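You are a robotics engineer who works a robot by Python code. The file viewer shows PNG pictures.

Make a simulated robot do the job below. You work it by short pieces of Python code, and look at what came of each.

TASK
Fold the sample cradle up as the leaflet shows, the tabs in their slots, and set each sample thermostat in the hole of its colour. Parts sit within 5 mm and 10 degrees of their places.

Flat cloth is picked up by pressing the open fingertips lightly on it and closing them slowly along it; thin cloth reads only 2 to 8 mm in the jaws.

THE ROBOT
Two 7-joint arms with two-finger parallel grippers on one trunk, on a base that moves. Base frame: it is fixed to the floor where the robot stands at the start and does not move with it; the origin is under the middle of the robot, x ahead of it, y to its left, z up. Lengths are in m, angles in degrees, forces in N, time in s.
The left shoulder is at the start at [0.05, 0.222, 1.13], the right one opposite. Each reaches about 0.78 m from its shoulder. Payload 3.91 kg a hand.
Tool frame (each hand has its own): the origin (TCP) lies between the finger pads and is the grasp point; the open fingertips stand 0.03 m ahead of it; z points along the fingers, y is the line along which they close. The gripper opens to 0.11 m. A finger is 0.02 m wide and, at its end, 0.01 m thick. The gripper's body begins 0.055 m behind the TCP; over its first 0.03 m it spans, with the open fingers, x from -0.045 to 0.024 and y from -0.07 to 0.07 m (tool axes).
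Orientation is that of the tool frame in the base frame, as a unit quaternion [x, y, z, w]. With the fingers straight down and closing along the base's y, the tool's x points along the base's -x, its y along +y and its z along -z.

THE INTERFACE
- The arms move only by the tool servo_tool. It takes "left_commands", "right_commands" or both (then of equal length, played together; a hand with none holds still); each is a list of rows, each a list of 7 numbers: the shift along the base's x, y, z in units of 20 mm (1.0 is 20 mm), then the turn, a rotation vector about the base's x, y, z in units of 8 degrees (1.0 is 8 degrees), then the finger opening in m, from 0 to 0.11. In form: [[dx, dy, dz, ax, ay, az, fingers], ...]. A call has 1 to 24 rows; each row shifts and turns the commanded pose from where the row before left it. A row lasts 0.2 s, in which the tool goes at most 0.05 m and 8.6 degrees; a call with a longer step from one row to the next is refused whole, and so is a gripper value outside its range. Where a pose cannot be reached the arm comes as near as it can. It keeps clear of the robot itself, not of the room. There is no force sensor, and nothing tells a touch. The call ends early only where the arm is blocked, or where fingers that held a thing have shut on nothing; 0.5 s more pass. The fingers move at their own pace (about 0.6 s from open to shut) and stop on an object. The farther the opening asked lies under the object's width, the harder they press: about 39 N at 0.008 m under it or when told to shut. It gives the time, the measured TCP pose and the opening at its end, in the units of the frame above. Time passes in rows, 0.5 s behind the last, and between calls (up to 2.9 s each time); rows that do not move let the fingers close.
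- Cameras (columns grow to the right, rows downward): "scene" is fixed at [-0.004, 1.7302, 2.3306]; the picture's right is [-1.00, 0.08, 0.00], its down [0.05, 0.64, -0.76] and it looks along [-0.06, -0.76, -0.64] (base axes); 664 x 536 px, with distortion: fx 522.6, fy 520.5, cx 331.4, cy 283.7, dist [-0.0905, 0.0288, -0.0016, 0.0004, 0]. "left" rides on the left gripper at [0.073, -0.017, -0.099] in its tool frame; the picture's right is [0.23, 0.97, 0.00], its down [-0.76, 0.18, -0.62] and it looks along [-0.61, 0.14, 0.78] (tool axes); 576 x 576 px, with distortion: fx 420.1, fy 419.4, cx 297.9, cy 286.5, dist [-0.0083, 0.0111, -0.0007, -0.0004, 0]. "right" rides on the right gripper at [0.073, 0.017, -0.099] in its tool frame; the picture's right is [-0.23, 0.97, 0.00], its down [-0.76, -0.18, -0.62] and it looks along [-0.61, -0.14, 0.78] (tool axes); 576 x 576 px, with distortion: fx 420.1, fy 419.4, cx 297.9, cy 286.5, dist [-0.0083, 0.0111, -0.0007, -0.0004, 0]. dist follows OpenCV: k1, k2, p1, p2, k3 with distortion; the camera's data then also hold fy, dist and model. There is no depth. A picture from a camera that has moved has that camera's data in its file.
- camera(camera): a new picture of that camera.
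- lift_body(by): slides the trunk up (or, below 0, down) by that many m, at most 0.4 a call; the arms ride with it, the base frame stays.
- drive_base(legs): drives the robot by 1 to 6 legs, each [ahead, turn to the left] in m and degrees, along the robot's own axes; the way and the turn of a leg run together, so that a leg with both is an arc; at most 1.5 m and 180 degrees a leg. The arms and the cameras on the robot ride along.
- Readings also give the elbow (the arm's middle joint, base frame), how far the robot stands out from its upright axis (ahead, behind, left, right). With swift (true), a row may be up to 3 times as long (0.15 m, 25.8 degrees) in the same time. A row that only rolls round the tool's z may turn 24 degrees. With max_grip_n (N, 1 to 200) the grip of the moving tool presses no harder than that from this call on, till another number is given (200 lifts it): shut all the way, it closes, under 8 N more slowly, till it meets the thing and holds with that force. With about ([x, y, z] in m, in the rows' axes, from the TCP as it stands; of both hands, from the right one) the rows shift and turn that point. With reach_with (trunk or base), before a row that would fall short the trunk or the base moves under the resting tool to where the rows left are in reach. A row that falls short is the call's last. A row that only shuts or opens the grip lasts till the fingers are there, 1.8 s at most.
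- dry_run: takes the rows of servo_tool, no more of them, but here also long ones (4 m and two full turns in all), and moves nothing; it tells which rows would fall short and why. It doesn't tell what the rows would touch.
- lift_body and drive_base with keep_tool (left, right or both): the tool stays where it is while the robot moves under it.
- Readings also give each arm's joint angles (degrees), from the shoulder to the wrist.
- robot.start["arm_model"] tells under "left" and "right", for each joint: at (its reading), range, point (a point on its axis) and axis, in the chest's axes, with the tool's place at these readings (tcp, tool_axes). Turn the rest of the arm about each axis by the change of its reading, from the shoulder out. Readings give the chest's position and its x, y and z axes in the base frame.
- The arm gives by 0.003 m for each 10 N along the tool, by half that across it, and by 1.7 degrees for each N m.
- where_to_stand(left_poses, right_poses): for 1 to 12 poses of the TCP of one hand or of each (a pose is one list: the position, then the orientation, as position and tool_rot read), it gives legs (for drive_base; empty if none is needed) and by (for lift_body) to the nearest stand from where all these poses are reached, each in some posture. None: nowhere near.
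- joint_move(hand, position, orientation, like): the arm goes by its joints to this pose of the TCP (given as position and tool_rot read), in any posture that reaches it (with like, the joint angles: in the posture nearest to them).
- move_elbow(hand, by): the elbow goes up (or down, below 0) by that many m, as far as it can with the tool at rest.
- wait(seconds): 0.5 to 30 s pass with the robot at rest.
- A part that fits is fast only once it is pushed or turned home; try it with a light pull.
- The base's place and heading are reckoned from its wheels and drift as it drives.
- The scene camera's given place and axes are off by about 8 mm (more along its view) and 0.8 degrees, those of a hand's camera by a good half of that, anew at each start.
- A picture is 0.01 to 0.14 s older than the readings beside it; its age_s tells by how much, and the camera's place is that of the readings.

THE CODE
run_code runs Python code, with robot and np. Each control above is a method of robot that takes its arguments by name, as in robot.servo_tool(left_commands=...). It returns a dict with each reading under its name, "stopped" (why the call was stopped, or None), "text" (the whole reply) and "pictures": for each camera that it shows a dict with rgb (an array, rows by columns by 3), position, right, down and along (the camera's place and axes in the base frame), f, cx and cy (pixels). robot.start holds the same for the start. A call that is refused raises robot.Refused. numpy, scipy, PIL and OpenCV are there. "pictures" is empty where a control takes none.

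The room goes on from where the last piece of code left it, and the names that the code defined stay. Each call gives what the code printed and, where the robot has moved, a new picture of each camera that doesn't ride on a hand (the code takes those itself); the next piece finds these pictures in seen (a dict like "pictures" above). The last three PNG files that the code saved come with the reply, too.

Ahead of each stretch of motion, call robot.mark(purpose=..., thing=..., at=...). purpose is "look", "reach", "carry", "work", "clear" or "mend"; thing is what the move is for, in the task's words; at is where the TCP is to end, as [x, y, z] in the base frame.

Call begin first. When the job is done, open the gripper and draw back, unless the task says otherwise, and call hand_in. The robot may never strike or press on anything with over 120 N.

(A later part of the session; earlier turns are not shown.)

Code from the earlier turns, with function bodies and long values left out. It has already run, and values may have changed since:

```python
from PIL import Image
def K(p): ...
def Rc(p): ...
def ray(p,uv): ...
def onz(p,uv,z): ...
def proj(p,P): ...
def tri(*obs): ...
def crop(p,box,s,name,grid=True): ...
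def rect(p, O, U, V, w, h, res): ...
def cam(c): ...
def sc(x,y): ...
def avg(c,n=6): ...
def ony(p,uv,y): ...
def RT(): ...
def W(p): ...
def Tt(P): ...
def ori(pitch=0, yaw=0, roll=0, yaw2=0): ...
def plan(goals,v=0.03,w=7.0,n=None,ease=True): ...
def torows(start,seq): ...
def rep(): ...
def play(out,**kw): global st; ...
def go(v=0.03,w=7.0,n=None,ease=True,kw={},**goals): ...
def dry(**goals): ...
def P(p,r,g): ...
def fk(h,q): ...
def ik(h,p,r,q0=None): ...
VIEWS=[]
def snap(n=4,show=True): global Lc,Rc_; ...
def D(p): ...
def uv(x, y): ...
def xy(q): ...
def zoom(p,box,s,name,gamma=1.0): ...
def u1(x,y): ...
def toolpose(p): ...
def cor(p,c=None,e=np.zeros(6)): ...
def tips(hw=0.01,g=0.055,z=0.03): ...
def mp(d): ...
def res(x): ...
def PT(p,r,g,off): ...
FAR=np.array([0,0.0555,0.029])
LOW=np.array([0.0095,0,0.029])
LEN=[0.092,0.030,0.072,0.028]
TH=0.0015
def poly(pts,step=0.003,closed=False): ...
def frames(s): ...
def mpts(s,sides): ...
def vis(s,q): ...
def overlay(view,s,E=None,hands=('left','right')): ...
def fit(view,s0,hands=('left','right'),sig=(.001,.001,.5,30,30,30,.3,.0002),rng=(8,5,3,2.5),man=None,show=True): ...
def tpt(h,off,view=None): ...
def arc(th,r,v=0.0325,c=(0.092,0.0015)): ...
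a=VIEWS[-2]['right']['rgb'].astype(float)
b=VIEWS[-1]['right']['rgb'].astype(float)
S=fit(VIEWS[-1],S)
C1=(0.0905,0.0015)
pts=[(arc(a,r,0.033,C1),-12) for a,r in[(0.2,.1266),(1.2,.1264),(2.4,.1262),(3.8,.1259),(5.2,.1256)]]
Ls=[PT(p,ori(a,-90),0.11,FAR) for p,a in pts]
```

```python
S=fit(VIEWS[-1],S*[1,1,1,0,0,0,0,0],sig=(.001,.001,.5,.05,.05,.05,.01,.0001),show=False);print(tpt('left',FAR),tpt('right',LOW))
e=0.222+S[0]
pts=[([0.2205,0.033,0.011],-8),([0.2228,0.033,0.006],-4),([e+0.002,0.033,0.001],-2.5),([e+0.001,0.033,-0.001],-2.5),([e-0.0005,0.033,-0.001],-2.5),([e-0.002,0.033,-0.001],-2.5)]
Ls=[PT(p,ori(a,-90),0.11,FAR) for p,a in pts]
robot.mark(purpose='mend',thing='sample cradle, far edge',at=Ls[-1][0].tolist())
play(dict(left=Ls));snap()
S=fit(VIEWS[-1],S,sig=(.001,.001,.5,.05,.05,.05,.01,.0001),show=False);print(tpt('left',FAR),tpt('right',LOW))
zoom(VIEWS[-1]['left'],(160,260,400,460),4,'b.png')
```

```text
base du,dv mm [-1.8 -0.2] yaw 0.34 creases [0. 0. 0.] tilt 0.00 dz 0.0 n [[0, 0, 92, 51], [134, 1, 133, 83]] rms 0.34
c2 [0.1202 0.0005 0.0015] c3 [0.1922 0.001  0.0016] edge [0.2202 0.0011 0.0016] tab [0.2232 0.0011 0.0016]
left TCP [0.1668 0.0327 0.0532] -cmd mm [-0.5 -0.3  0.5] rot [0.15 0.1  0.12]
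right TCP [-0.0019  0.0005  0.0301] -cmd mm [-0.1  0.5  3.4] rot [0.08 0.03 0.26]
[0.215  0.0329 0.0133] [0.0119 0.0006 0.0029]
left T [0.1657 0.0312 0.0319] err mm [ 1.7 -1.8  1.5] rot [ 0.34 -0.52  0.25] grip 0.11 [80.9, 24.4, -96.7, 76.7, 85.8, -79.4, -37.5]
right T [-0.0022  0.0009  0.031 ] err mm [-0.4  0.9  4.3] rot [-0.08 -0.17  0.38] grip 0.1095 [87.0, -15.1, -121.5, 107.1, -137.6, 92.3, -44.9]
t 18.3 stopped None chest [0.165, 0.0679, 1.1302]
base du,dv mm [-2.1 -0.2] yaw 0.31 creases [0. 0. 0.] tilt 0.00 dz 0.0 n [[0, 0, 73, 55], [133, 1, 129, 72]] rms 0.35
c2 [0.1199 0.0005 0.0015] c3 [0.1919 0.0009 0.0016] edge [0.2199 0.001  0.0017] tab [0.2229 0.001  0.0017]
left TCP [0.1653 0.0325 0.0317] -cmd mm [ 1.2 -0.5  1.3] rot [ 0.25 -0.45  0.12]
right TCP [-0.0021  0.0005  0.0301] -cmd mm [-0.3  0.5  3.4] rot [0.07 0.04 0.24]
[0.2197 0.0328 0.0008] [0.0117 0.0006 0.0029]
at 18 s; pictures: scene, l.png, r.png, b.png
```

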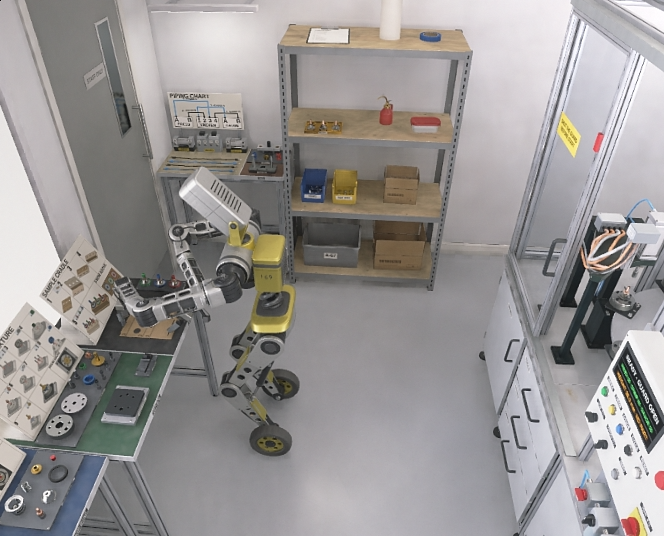

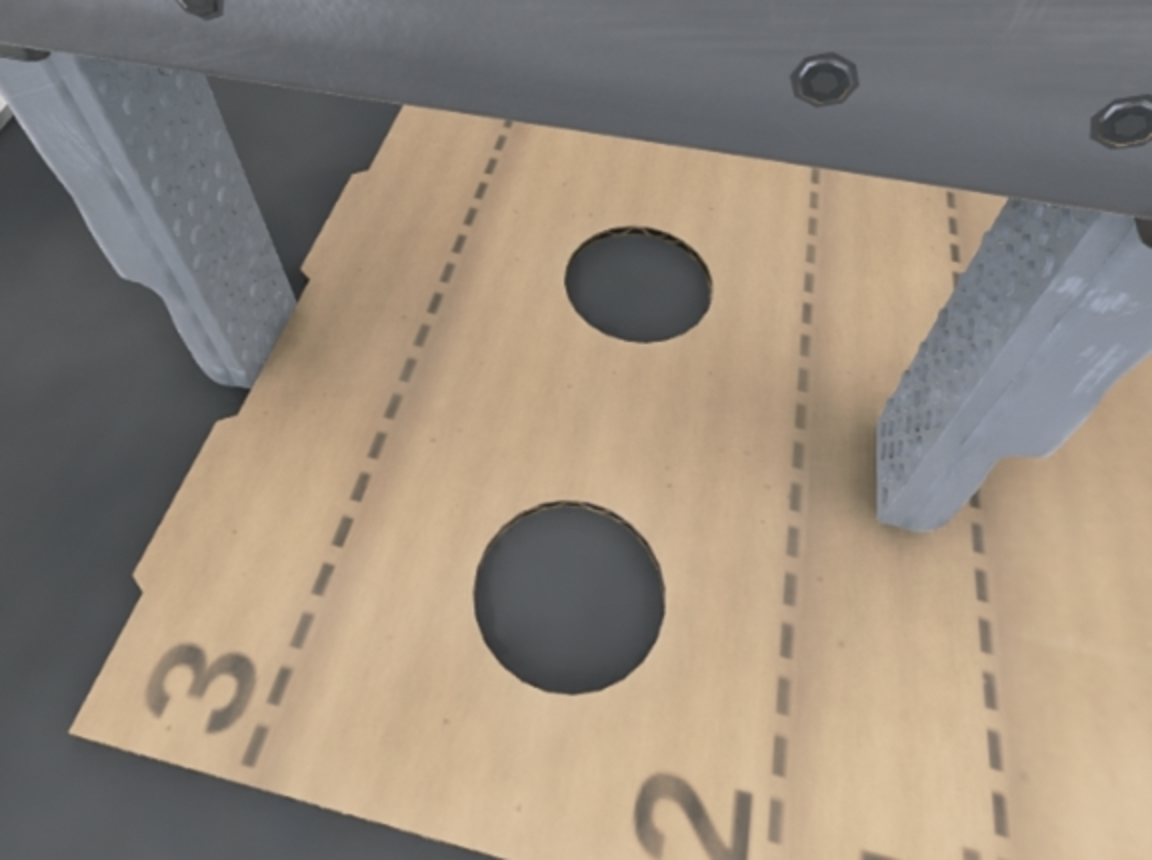

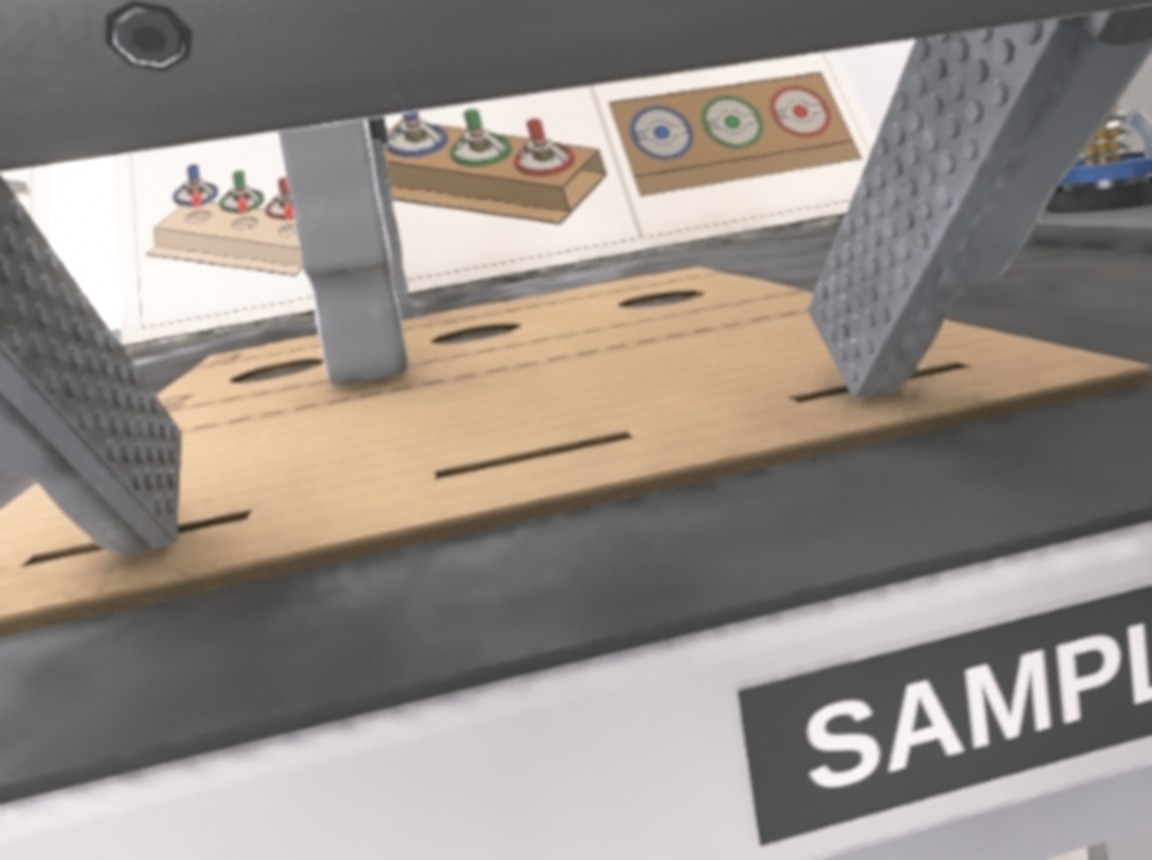

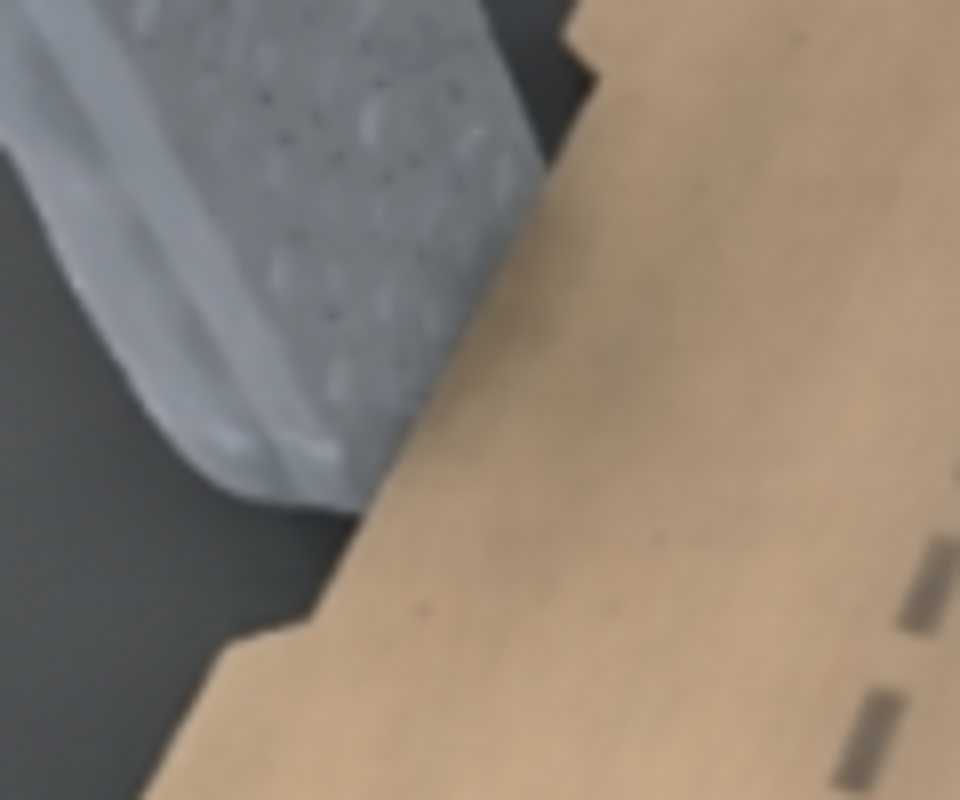

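```python
pts=[([e-0.0025,0.033,0.0003],-2.5),([e-0.003,0.033,0.0018],-2.5)]
Ls=[PT(p,ori(a,-90),0.11,FAR) for p,a in pts]
robot.mark(purpose='work',thing='sample cradle, crease 1',at=Ls[-1][0].tolist())
play(dict(left=Ls));snap()
S=fit(VIEWS[-1],S,show=False);print(tpt('left',FAR),tpt('right',LOW))
zoom(VIEWS[-1]['left'],(160,260,400,460),4,'b.png')
a=VIEWS[-2]['right']['rgb'].astype(float);b=VIEWS[-1]['right']['rgb'].astype(float)
Image.fromarray(np.clip(128+3*(b-a),0,255).astype(np.uint8)[:430][::-1,::-1]).resize((1152,860)).save('r.png')
```

```text
left T [0.1656 0.0331 0.0344] err mm [2.6 0.1 1.2] rot [ 0.34 -0.52  0.25] grip 0.11 [81.2, 24.7, -96.6, 77.1, 85.8, -79.7, -37.4]
right T [-0.003  -0.0006  0.0315] err mm [-1.2 -0.6  4.8] rot [-0.01 -0.16  0.53] grip 0.1098 [87.1, -15.1, -121.6, 107.2, -137.6, 92.2, -44.9]
t 19.1 stopped None chest [0.165, 0.0679, 1.1302]
base du,dv mm [-2.3 -1. ] yaw 0.51 creases [ 1.  -0.4  1.9] tilt 0.14 dz 0.0 n [[0, 0, 74, 55], [133, 1, 128, 72]] rms 0.32
c2 [0.1197 0.0001 0.0024] c3 [0.1917 0.0007 0.0033] edge [0.2197 0.001  0.0046] tab [0.2227 0.001  0.0048]
left TCP [0.1648 0.0325 0.0344] -cmd mm [ 1.8 -0.5  1.2] rot [ 0.31 -0.55  0.17]
right TCP [-0.002  -0.0003  0.03  ] -cmd mm [-0.2 -0.3  3.3] rot [ 0.06 -0.06  0.4 ]
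[0.2193 0.0328 0.0035] [ 0.0118 -0.0002  0.0028]
at 19 s; pictures: scene, l.png, b.png, r.png
```

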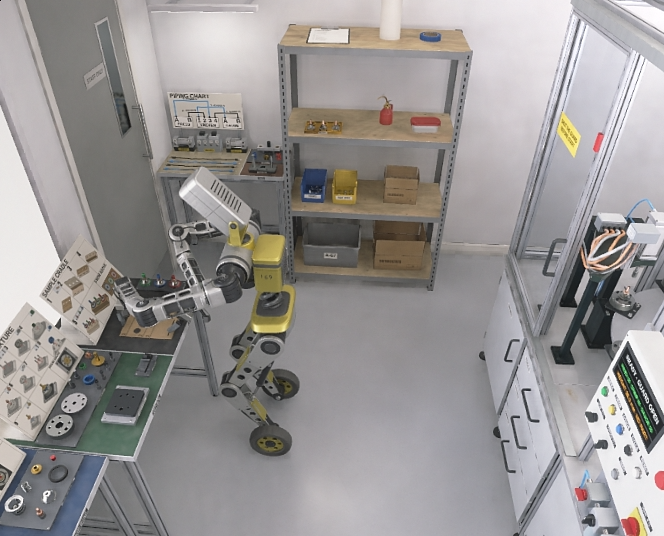

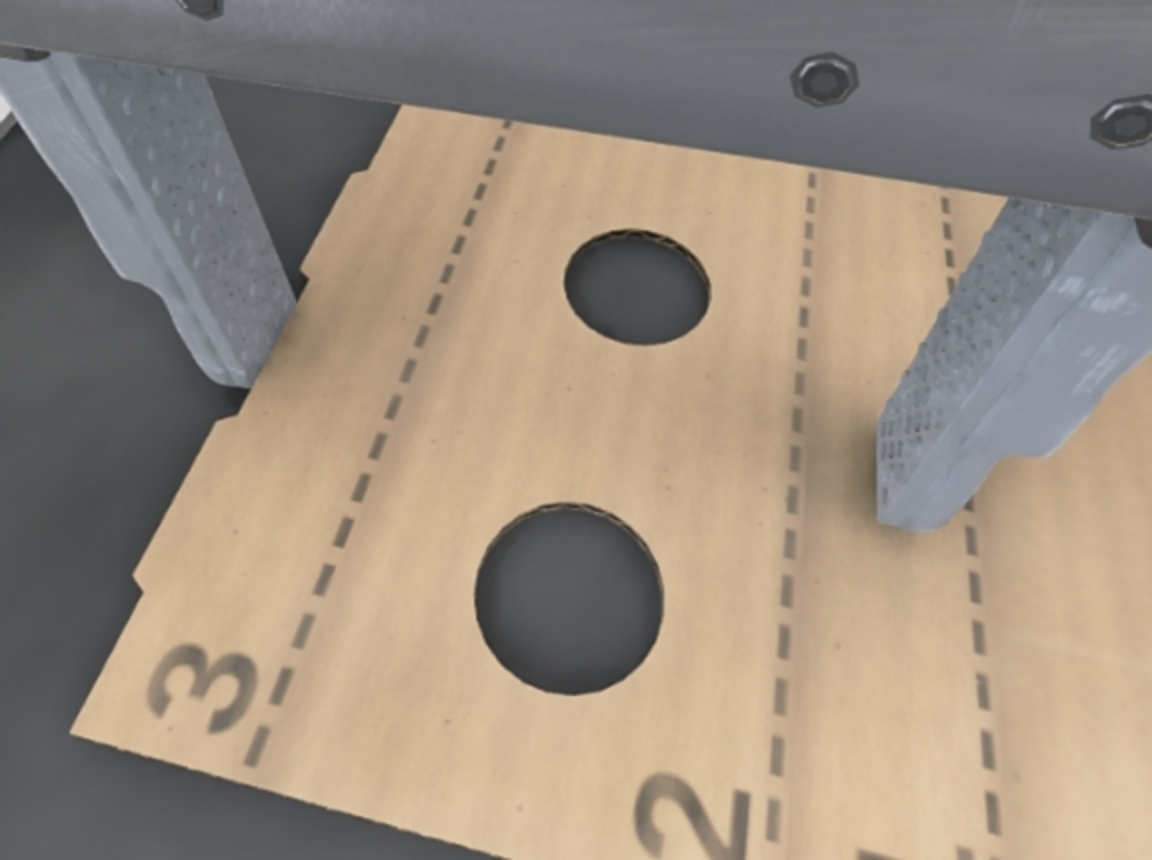

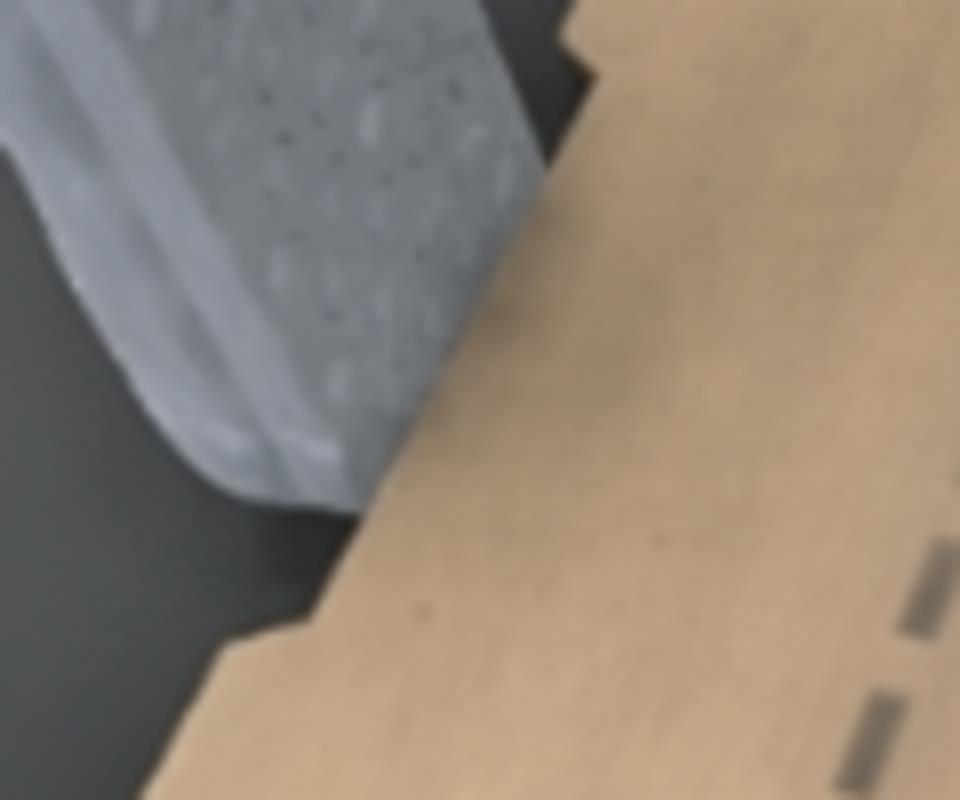

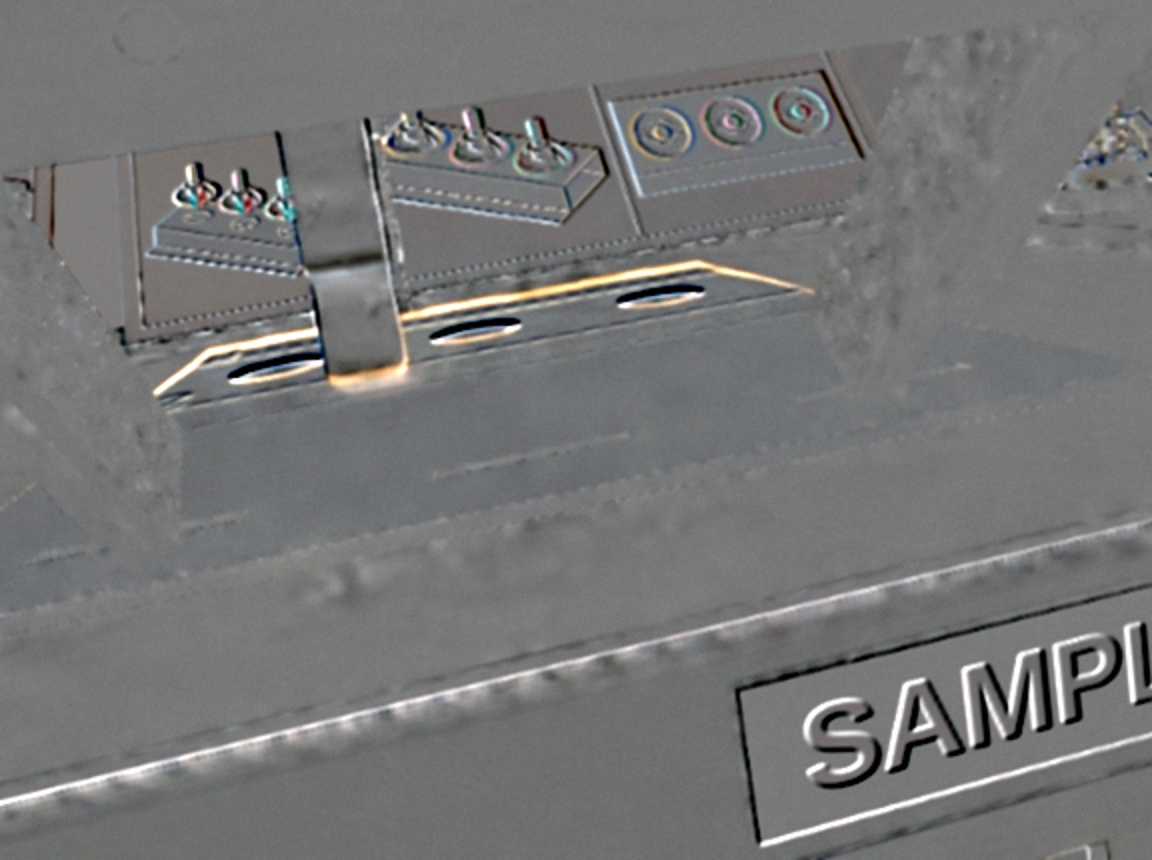

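```python
C1=(0.0895,0.0005)
pts=[(arc(a,r,0.033,C1),-2.5) for a,r in[(2,.1276),(4,.1275),(7,.1274),(10,.1273),(13,.1272),(16,.1271),(19,.127),(22,.1269)]]
Ls=[PT(p,ori(a,-90),0.11,FAR) for p,a in pts]
robot.mark(purpose='work',thing='sample cradle, crease 1',at=Ls[-1][0].tolist())
play(dict(left=Ls));snap()
s_=S.copy();s_[3]=22;S=fit(VIEWS[-1],s_);print(tpt('left',FAR),tpt('right',LOW))
zoom(VIEWS[-1]['left'],(160,260,400,460),4,'b.png')
```

```text
left T [0.156 0.033 0.082] err mm [3.  0.  2.6] rot [ 0.28 -0.77  0.25] grip 0.11 [86.1, 27.3, -95.5, 83.3, 88.8, -83.7, -34.3]
right T [-0.0033 -0.0006  0.0315] err mm [-1.5 -0.6  4.8] rot [-0.08 -0.06  0.37] grip 0.1098 [87.1, -15.1, -121.5, 107.2, -137.6, 92.2, -44.9]
t 21.1 stopped None chest [0.1649, 0.0679, 1.1302]
base du,dv mm [-2.4 -1.1] yaw 0.59 creases [13.2 10.   4.2] tilt 0.42 dz -0.0 n [[15, 0, 94, 55], [134, 3, 136, 70]] rms 0.35
c2 [0.1188 0.0001 0.0092] c3 [0.1848 0.0008 0.0381] edge [0.2095 0.0011 0.0512] tab [0.2122 0.0011 0.0525]
left TCP [0.1551 0.0326 0.0807] -cmd mm [ 2.1 -0.4  1.3] rot [ 0.12 -0.61  0.25]
right TCP [-0.0027 -0.0004  0.0303] -cmd mm [-0.9 -0.4  3.5] rot [ 0.09 -0.08  0.36]
[0.2096 0.0329 0.0499] [ 0.0111 -0.0002  0.0031]
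at 21 s; pictures: scene, l.png, r.png, b.png
```

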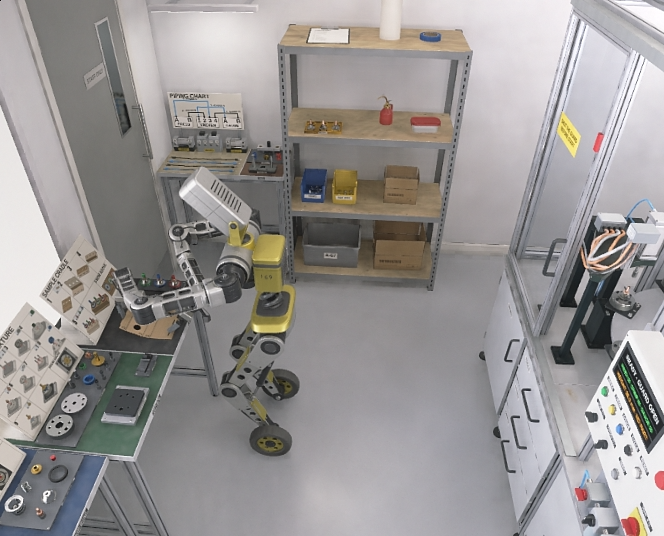

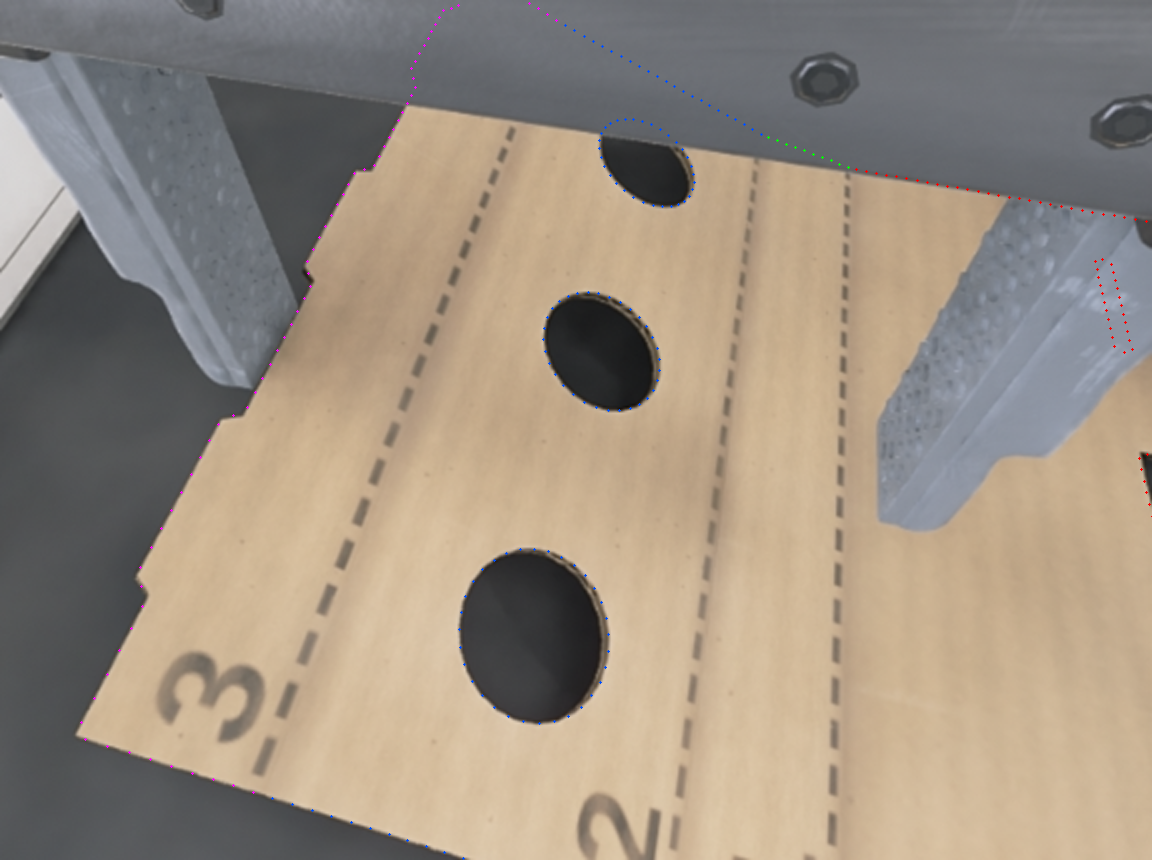

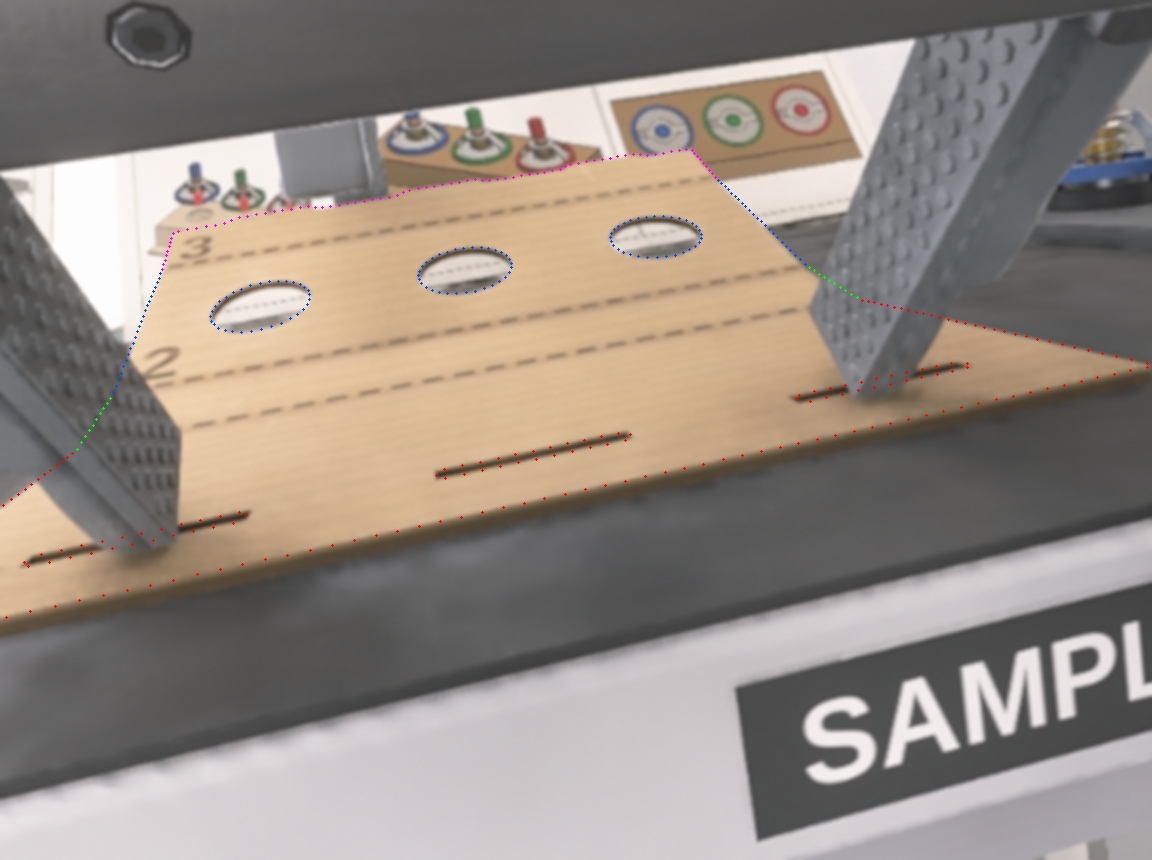

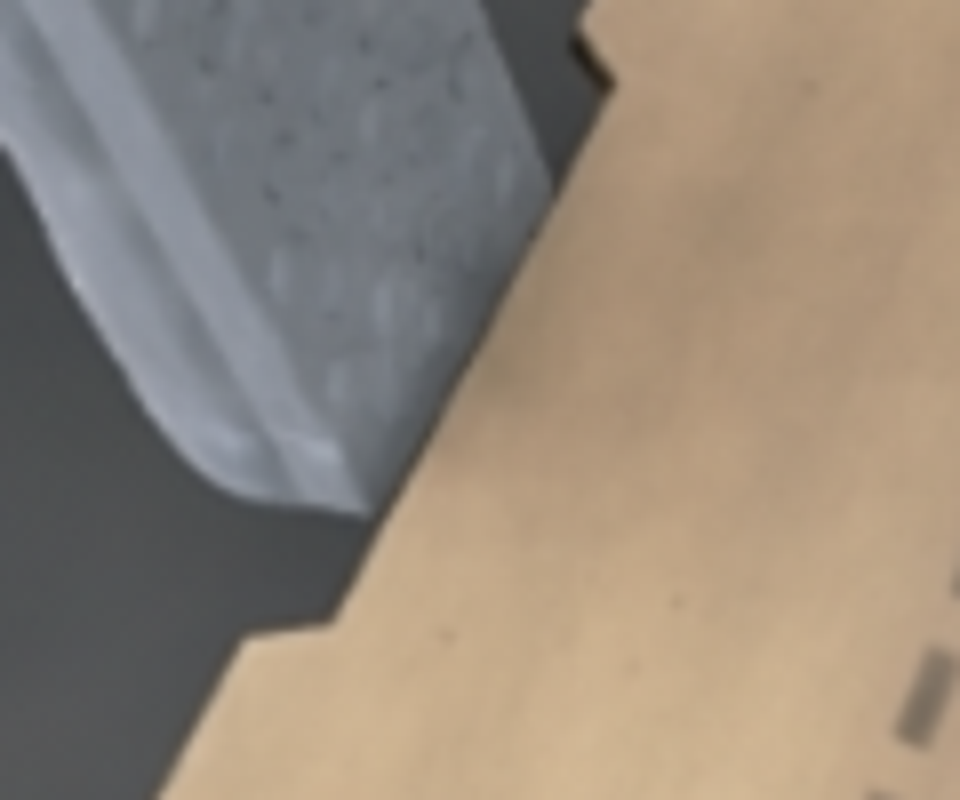

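```python
pts=[(arc(a,r,0.033,C1),-2.5) for a,r in zip(np.linspace(22,65,12)[1:],np.linspace(.1269,.1255,12)[1:])]
Ls=[PT(p,ori(a,-90),0.11,FAR) for p,a in pts]
robot.mark(purpose='work',thing='sample cradle, crease 1',at=Ls[-1][0].tolist())
play(dict(left=Ls));snap()
zoom(VIEWS[-1]['left'],(160,260,400,460),4,'b.png')
```

```text
left T [0.0886 0.0323 0.1484] err mm [ 0.3 -0.7  2.7] rot [ 0.22 -0.13  0.09] grip 0.11 [92.0, 34.5, -91.6, 102.4, 93.7, -90.4, -22.7]
right T [-0.0022 -0.0003  0.0307] err mm [-0.4 -0.3  4. ] rot [ 0.02 -0.31  0.16] grip 0.1098 [86.7, -15.2, -121.9, 106.7, -137.8, 92.1, -44.7]
t 23.8 stopped None chest [0.1648, 0.068, 1.1329]
at 24 s; pictures: scene, l.png, r.png, b.png
```

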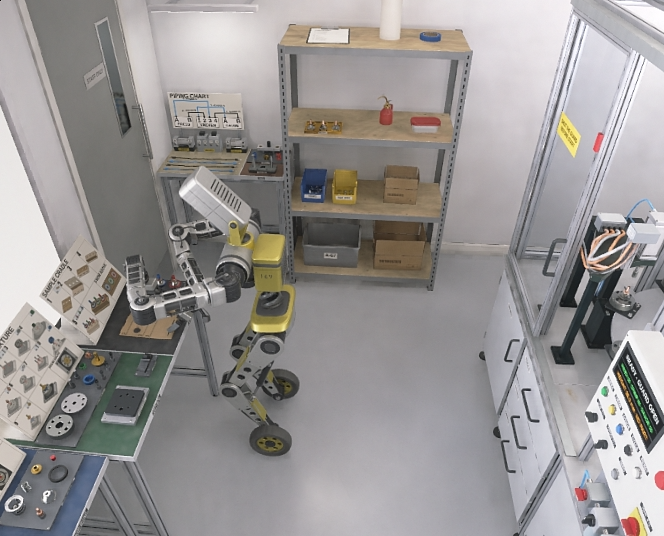

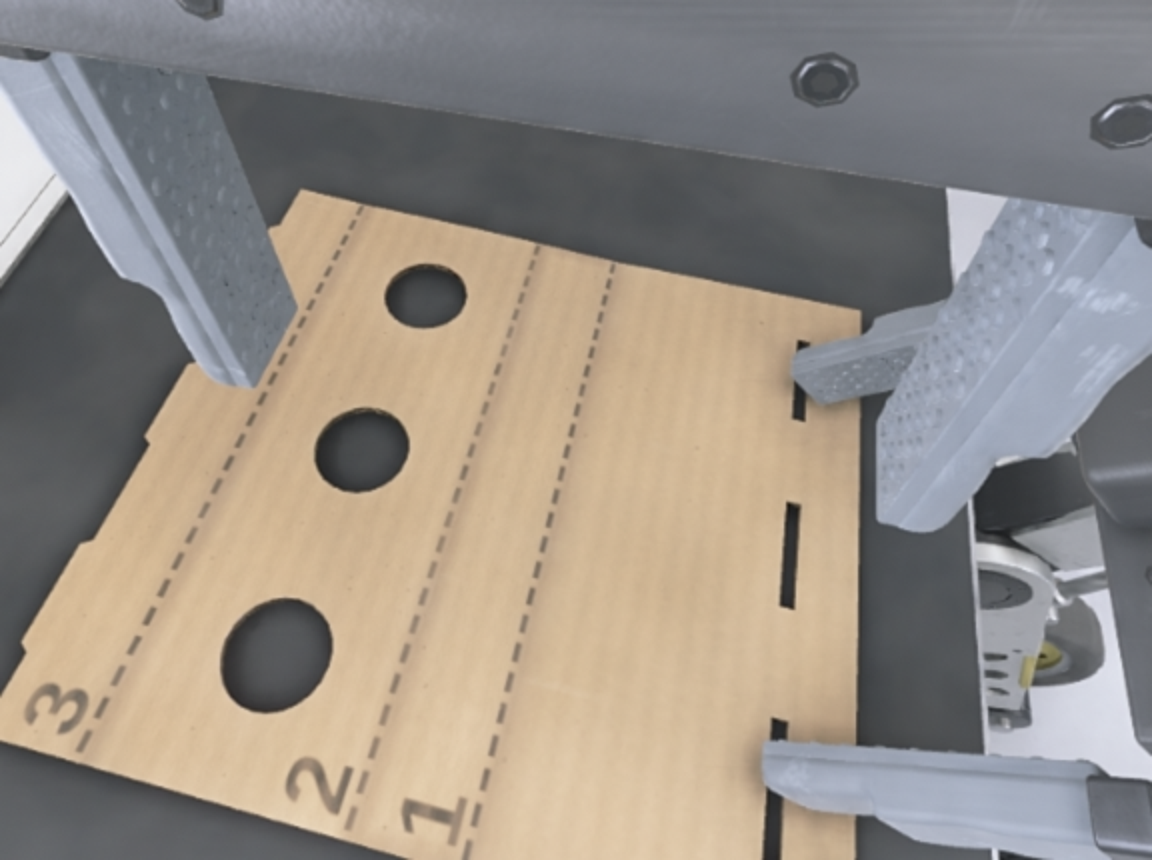

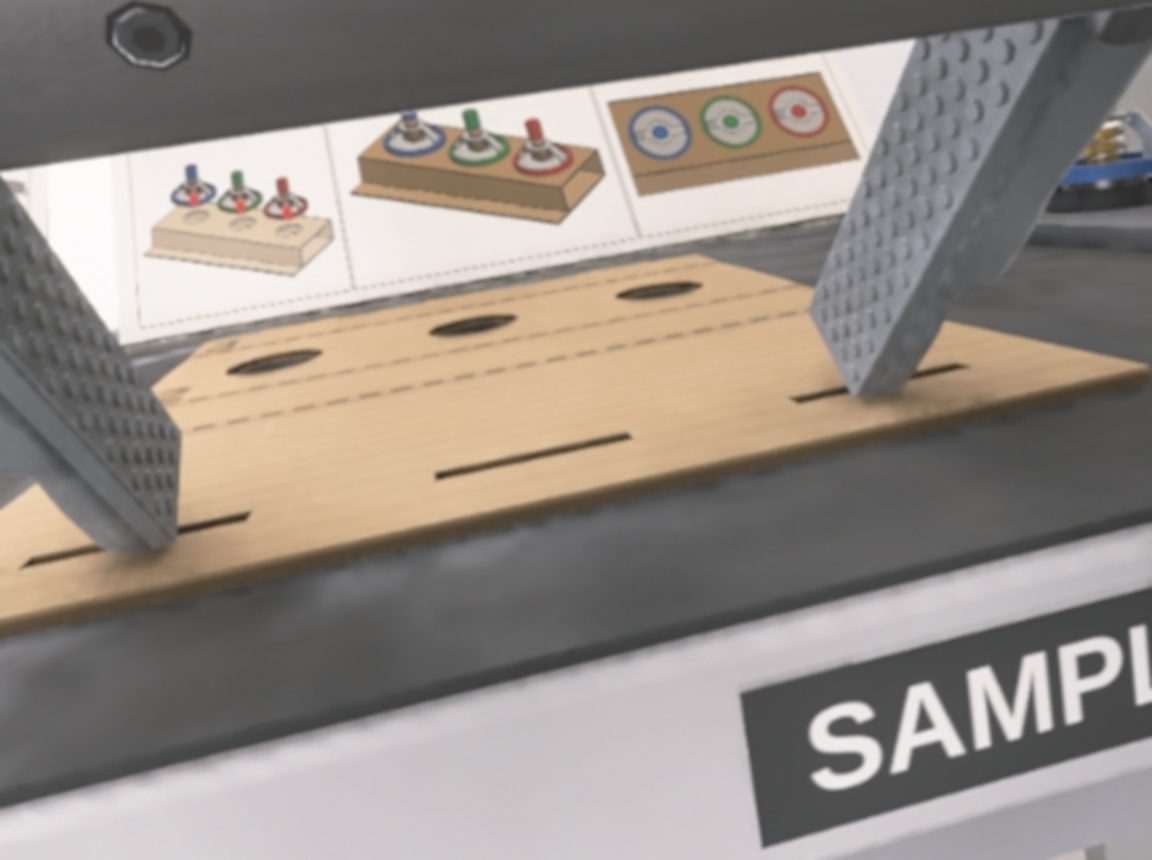

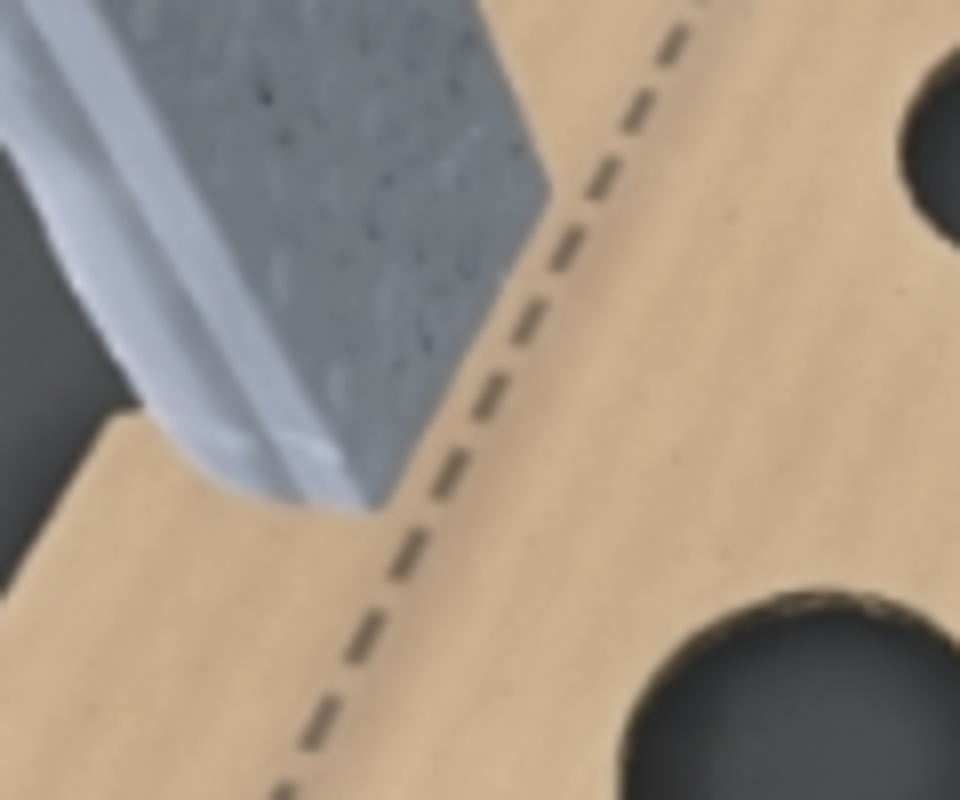

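```python
s_=S.copy();s_[3:7]=[5,-2,0,0];S=fit(VIEWS[-1],s_);print(tpt('left',FAR),tpt('right',LOW))
zoom(VIEWS[-1]['left'],(740,700,1150,860),3,'b.png')
```

```text
base du,dv mm [-1.9 -1.2] yaw 0.31 creases [ 3.7 -2.   2.6] tilt 0.02 dz 0.0 n [[125, 11, 142, 57], [134, 2, 133, 83]] rms 0.28
c2 [ 0.12   -0.0005  0.0035] c3 [ 0.192  -0.0001  0.0056] edge [0.2199 0.     0.0078] tab [0.2229 0.     0.008 ]
left TCP [0.0881 0.0319 0.1479] -cmd mm [-0.2 -1.1  2.3] rot [ 0.32 -0.16  0.12]
right TCP [-0.0016 -0.0006  0.0301] -cmd mm [ 0.2 -0.6  3.4] rot [ 0.1  -0.05  0.08]
[0.1424 0.0322 0.1167] [ 0.0122 -0.0005  0.0029]
at 24 s; pictures: l.png, r.png, b.png
```

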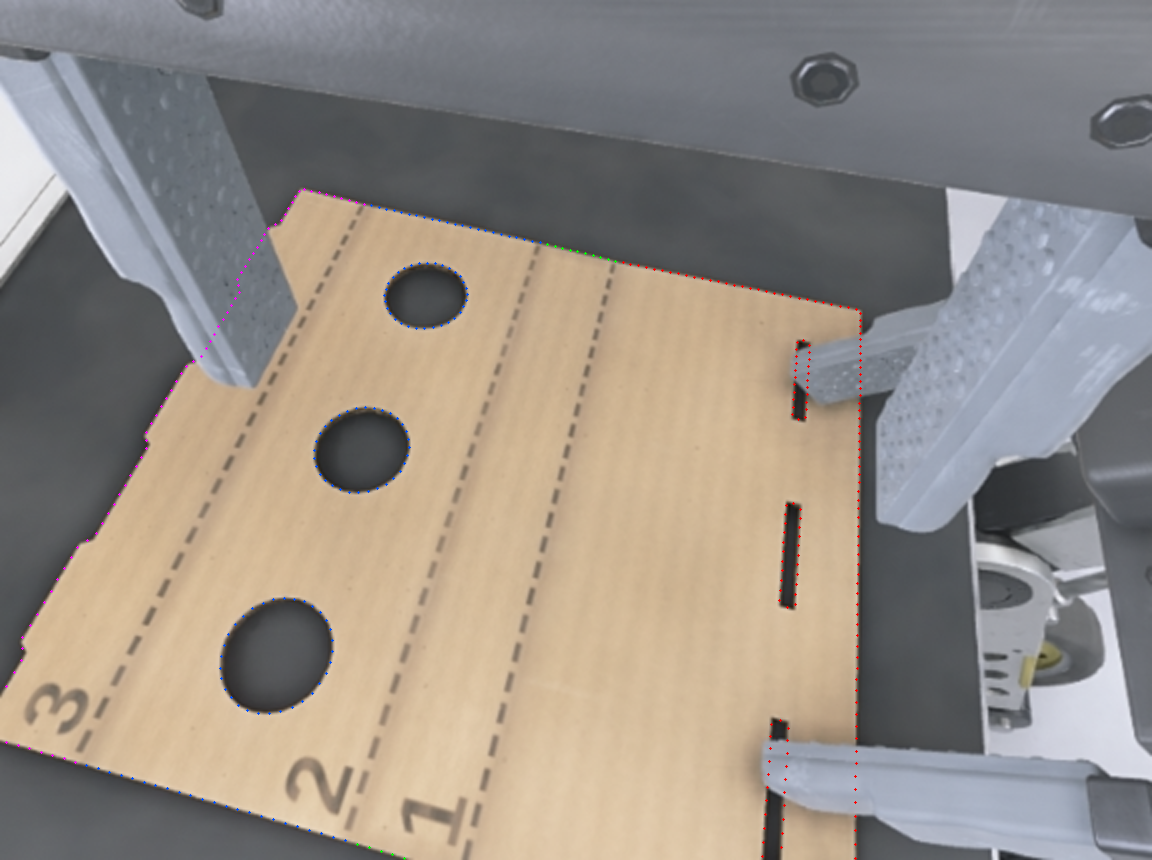

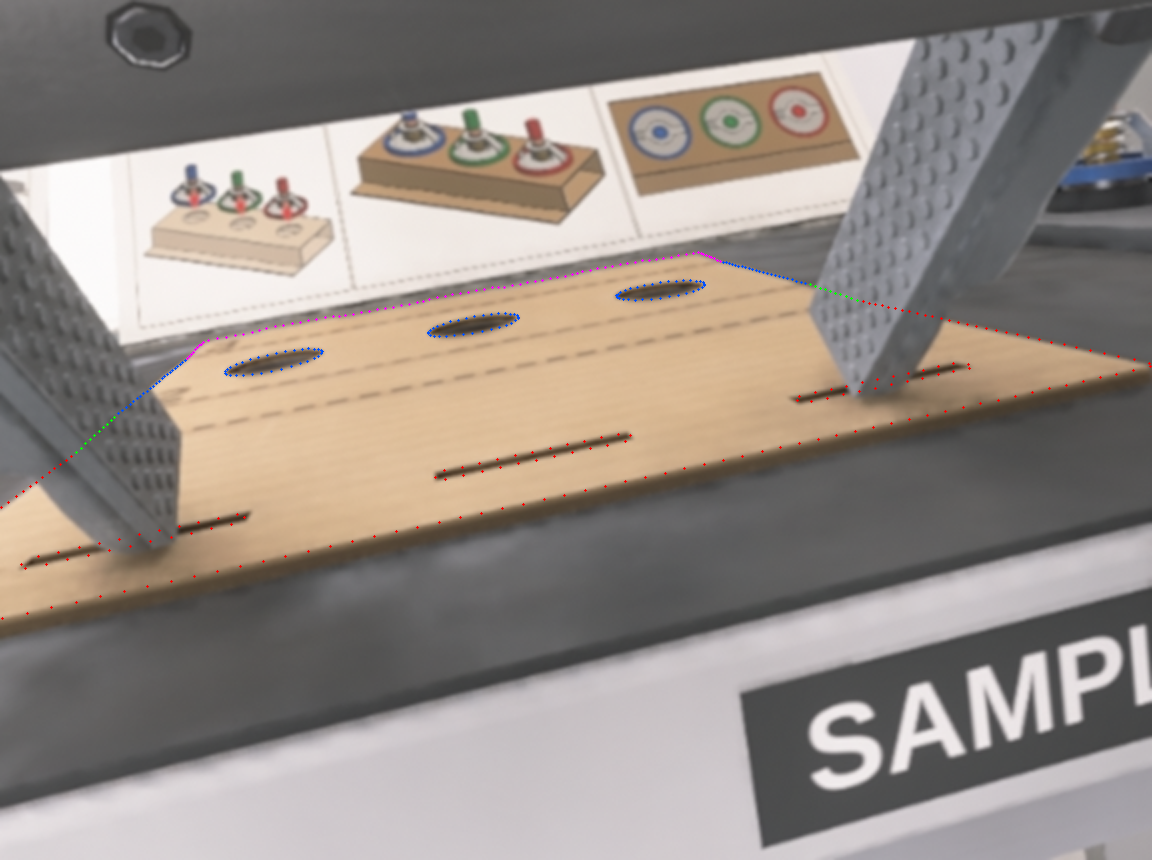

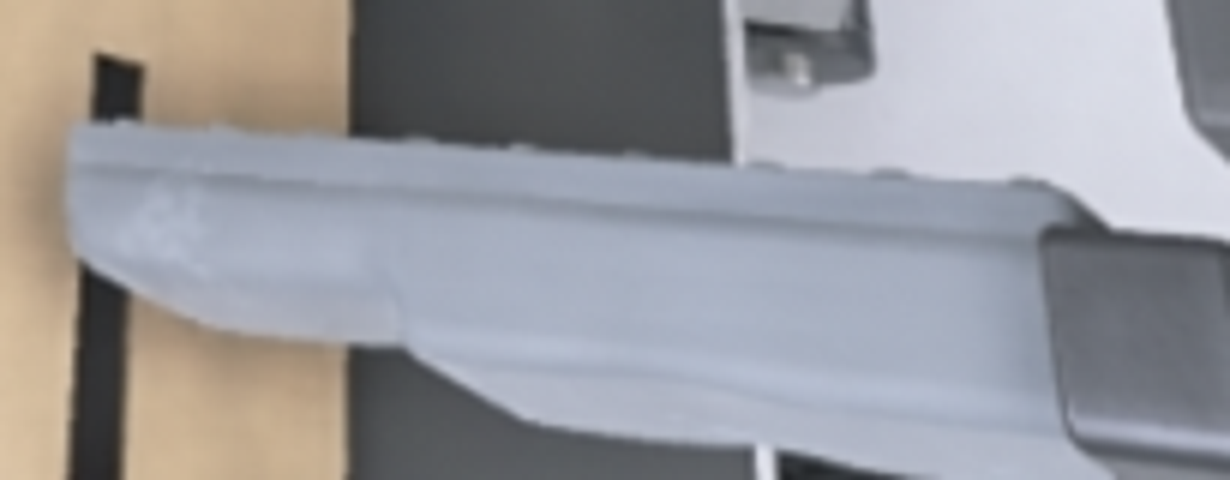

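```python
from scipy.optimize import minimize
def chain(th,c1=(0.0901,0.0015)):
    a=np.cumsum(np.radians(th));p=[np.array(c1)]
    for L,x in zip(LEN[1:],a): p.append(p[-1]+L*np.array([np.cos(x),np.sin(x)]))
    p[-1]=p[-1]+TH*np.array([np.sin(a[2]),-np.cos(a[2])]);return np.array(p)
def simpath(path,ey,rest=(5,0,0),th=(5,1,.5)):
    rest=np.array(rest,float);th=np.array(th,float);out=[]
    def en(t):
        d=abs(t-rest);return np.where(d<ey,d*d/2,ey*(d-ey/2)+0.01*(d-ey)**2).sum()
    for p in path:
        th=minimize(en,th+.5,constraints=dict(type='eq',fun=lambda t:(chain(t)[-1]-p)*1000),method='SLSQP').x
        M=np.clip(th-rest,-ey,ey);rest=th-M;c=chain(th);A=np.array([[-(c[3]-c[i])[1],(c[3]-c[i])[0]] for i in range(3)]);F=np.linalg.lstsq(A,M,rcond=None)[0]
        out.append([*th,np.degrees(np.arctan2(F[1],-F[0]))])
    return np.array(out)
cs=np.array([6,10,15,22,30,38,46,55,65,72,80])
def rs(c): return np.interp(c,[2,10,22,45,65,80],[.1277,.1273,.1262,.1235,.1205,.1180])
for nm,rr in(('old',np.interp(cs,[0,22,65,80],[.1299,.1293,.1268,.126])),('new',np.minimum(rs(cs)+.0022,.1299))):
    path=[arc(c,r_,0,(0.0901,0.0015))[[0,2]] for c,r_ in zip(cs,rr)]
    print(nm);print(np.round(np.c_[cs,simpath(path,15),simpath(path,30),simpath(path,200)]))
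```

```text
old
[[  6.   8.   0.  -7.  -5.   8.   0.  -7.  -5.   8.   0.  -7.  -5.]
 [ 10.   9.   4.  -8.  -9.   9.   4.  -8.  -9.   9.   4.  -8.  -9.]
 [ 15.   5.  12.   5. -15.   5.  12.   5. -15.   5.  12.   5. -15.]
 [ 22.  11.  14.   5. -20.  11.  14.   5. -20.  11.  14.   5. -20.]
 [ 30.  16.  18.   5. -25.  16.  17.   6. -26.  16.  17.   6. -26.]
 [ 38.  21.  21.   4. -21.  21.  20.   7. -30.  21.  20.   7. -30.]
 [ 46.  27.  24.   4. -27.  27.  23.   7. -30.  27.  23.   7. -30.]
 [ 55.  34.  27.   4. -34.  34.  26.   8. -19.  34.  26.   8. -19.]
 [ 65.  41.  30.   4. -41.  42.  28.   9. -36.  42.  29.   8.  23.]
 [ 72.  47.  32.   4. -47.  47.  30.   9. -47.  47.  31.   8.  50.]
 [ 80.  54.  34.   4. -54.  54.  32.   9. -54.  54.  32.   8.  60.]]
new
[[  6.   8.   0.  -7.  -5.   8.   0.  -7.  -5.   8.   0.  -7.  -5.]
 [ 10.  10.   4. -10.  -9.  10.   4. -10.  -9.  10.   4. -10.  -9.]
 [ 15.   9.  12. -13. -14.   9.  12. -13. -14.   9.  12. -13. -14.]
 [ 22.   5.  21.   6. -22.   6.  18.  11. -22.   6.  18.  11. -22.]
 [ 30.   9.  27.   5. -28.  10.  23.  13. -29.  10.  23.  13. -29.]
 [ 38.  13.  31.   5. -32.  15.  27.  14. -35.  15.  27.  14. -35.]
 [ 46.  18.  36.   4. -29.  19.  32.  13. -41.  19.  31.  14. -42.]
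 [ 55.  23.  41.   4. -23.  24.  38.  11. -46.  24.  36.  16. -48.]
 [ 65.  29.  46.   4. -29.  29.  44.  10. -47.  30.  41.  17. -55.]
 [ 72.  33.  50.   4. -33.  33.  48.   9. -41.  35.  44.  17. -60.]
 [ 80.  38.  54.   4. -38.  38.  52.   9. -38.  39.  48.  18. -64.]]
at 24 s; pictures: none, as the robot has not moved
```

```python
FAR2=np.array([0,0.0555,0.0245]);C1=(0.0899,0.0005);VV=0.033
pre=plan(dict(left=[PT([0.212,VV,0.045],ori(-4,-90),0.11,FAR),PT([0.2235,VV,0.016],ori(-4,-90),0.11,FAR)]),v=0.03)['left']
pre+=[PT(p,ori(-4,-90),0.11,FAR) for p in([0.2238,VV,0.006],[0.223,VV,0.0002],[0.2205,VV,0.0],[0.218,VV,0.0])]
lift=[PT(arc(c,r_,VV,C1),ori(-a,-90),0.11,FAR2) for c,r_,a in[(3,.1277,4),(5.5,.1275,4.5),(9,.1273,6),(13,.127,8.5),(17,.1265,11),(21,.1258,14),(25,.1247,17),(29,.1233,20),(32,.1218,22)]]
dry(left=pre[-1:]+lift[::2]+[PT([0.14,VV,0.06],ori(-35,-90),0.11,FAR),PT([0.105,VV,0.026],ori(-48,-90),0.11,FAR),PT([0.08,VV,0.026],ori(-52,-90),0.11,FAR)])
robot.mark(purpose='mend',thing='sample cradle, far edge',at=pre[-1][0].tolist())
play(dict(left=pre))
robot.mark(purpose='work',thing='sample cradle, crease 1',at=lift[-1][0].tolist())
play(dict(left=lift));snap()
zoom(VIEWS[-1]['left'],(160,220,400,460),4,'b.png')
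```

```text
every row is in reach
left T [0.1668 0.032  0.0348] err mm [ 2.2 -1.   2. ] rot [ 0.21 -0.41 -0.  ] grip 0.11 [81.4, 23.7, -96.9, 74.9, 87.8, -80.4, -39.0]
right T [-0.0022 -0.0003  0.0306] err mm [-0.4 -0.3  3.9] rot [ 0.02 -0.31  0.16] grip 0.1098 [87.0, -15.1, -121.5, 107.1, -137.5, 92.3, -44.9]
t 25.9 stopped None chest [0.164, 0.0668, 1.1312]
left T [0.1525 0.0325 0.1105] err mm [ 1.6 -0.5  1.9] rot [ 0.12 -1.    0.17] grip 0.11 [85.9, 18.9, -91.2, 63.1, 102.3, -101.2, -45.3]
right T [-0.0025  0.0003  0.0294] err mm [-0.7  0.3  2.7] rot [-0.04 -0.06  0.27] grip 0.1099 [87.1, -15.1, -121.5, 107.2, -137.5, 92.3, -44.9]
t 28.2 stopped None chest [0.1639, 0.0668, 1.1311]
at 28 s; pictures: scene, l.png, r.png, b.png
```

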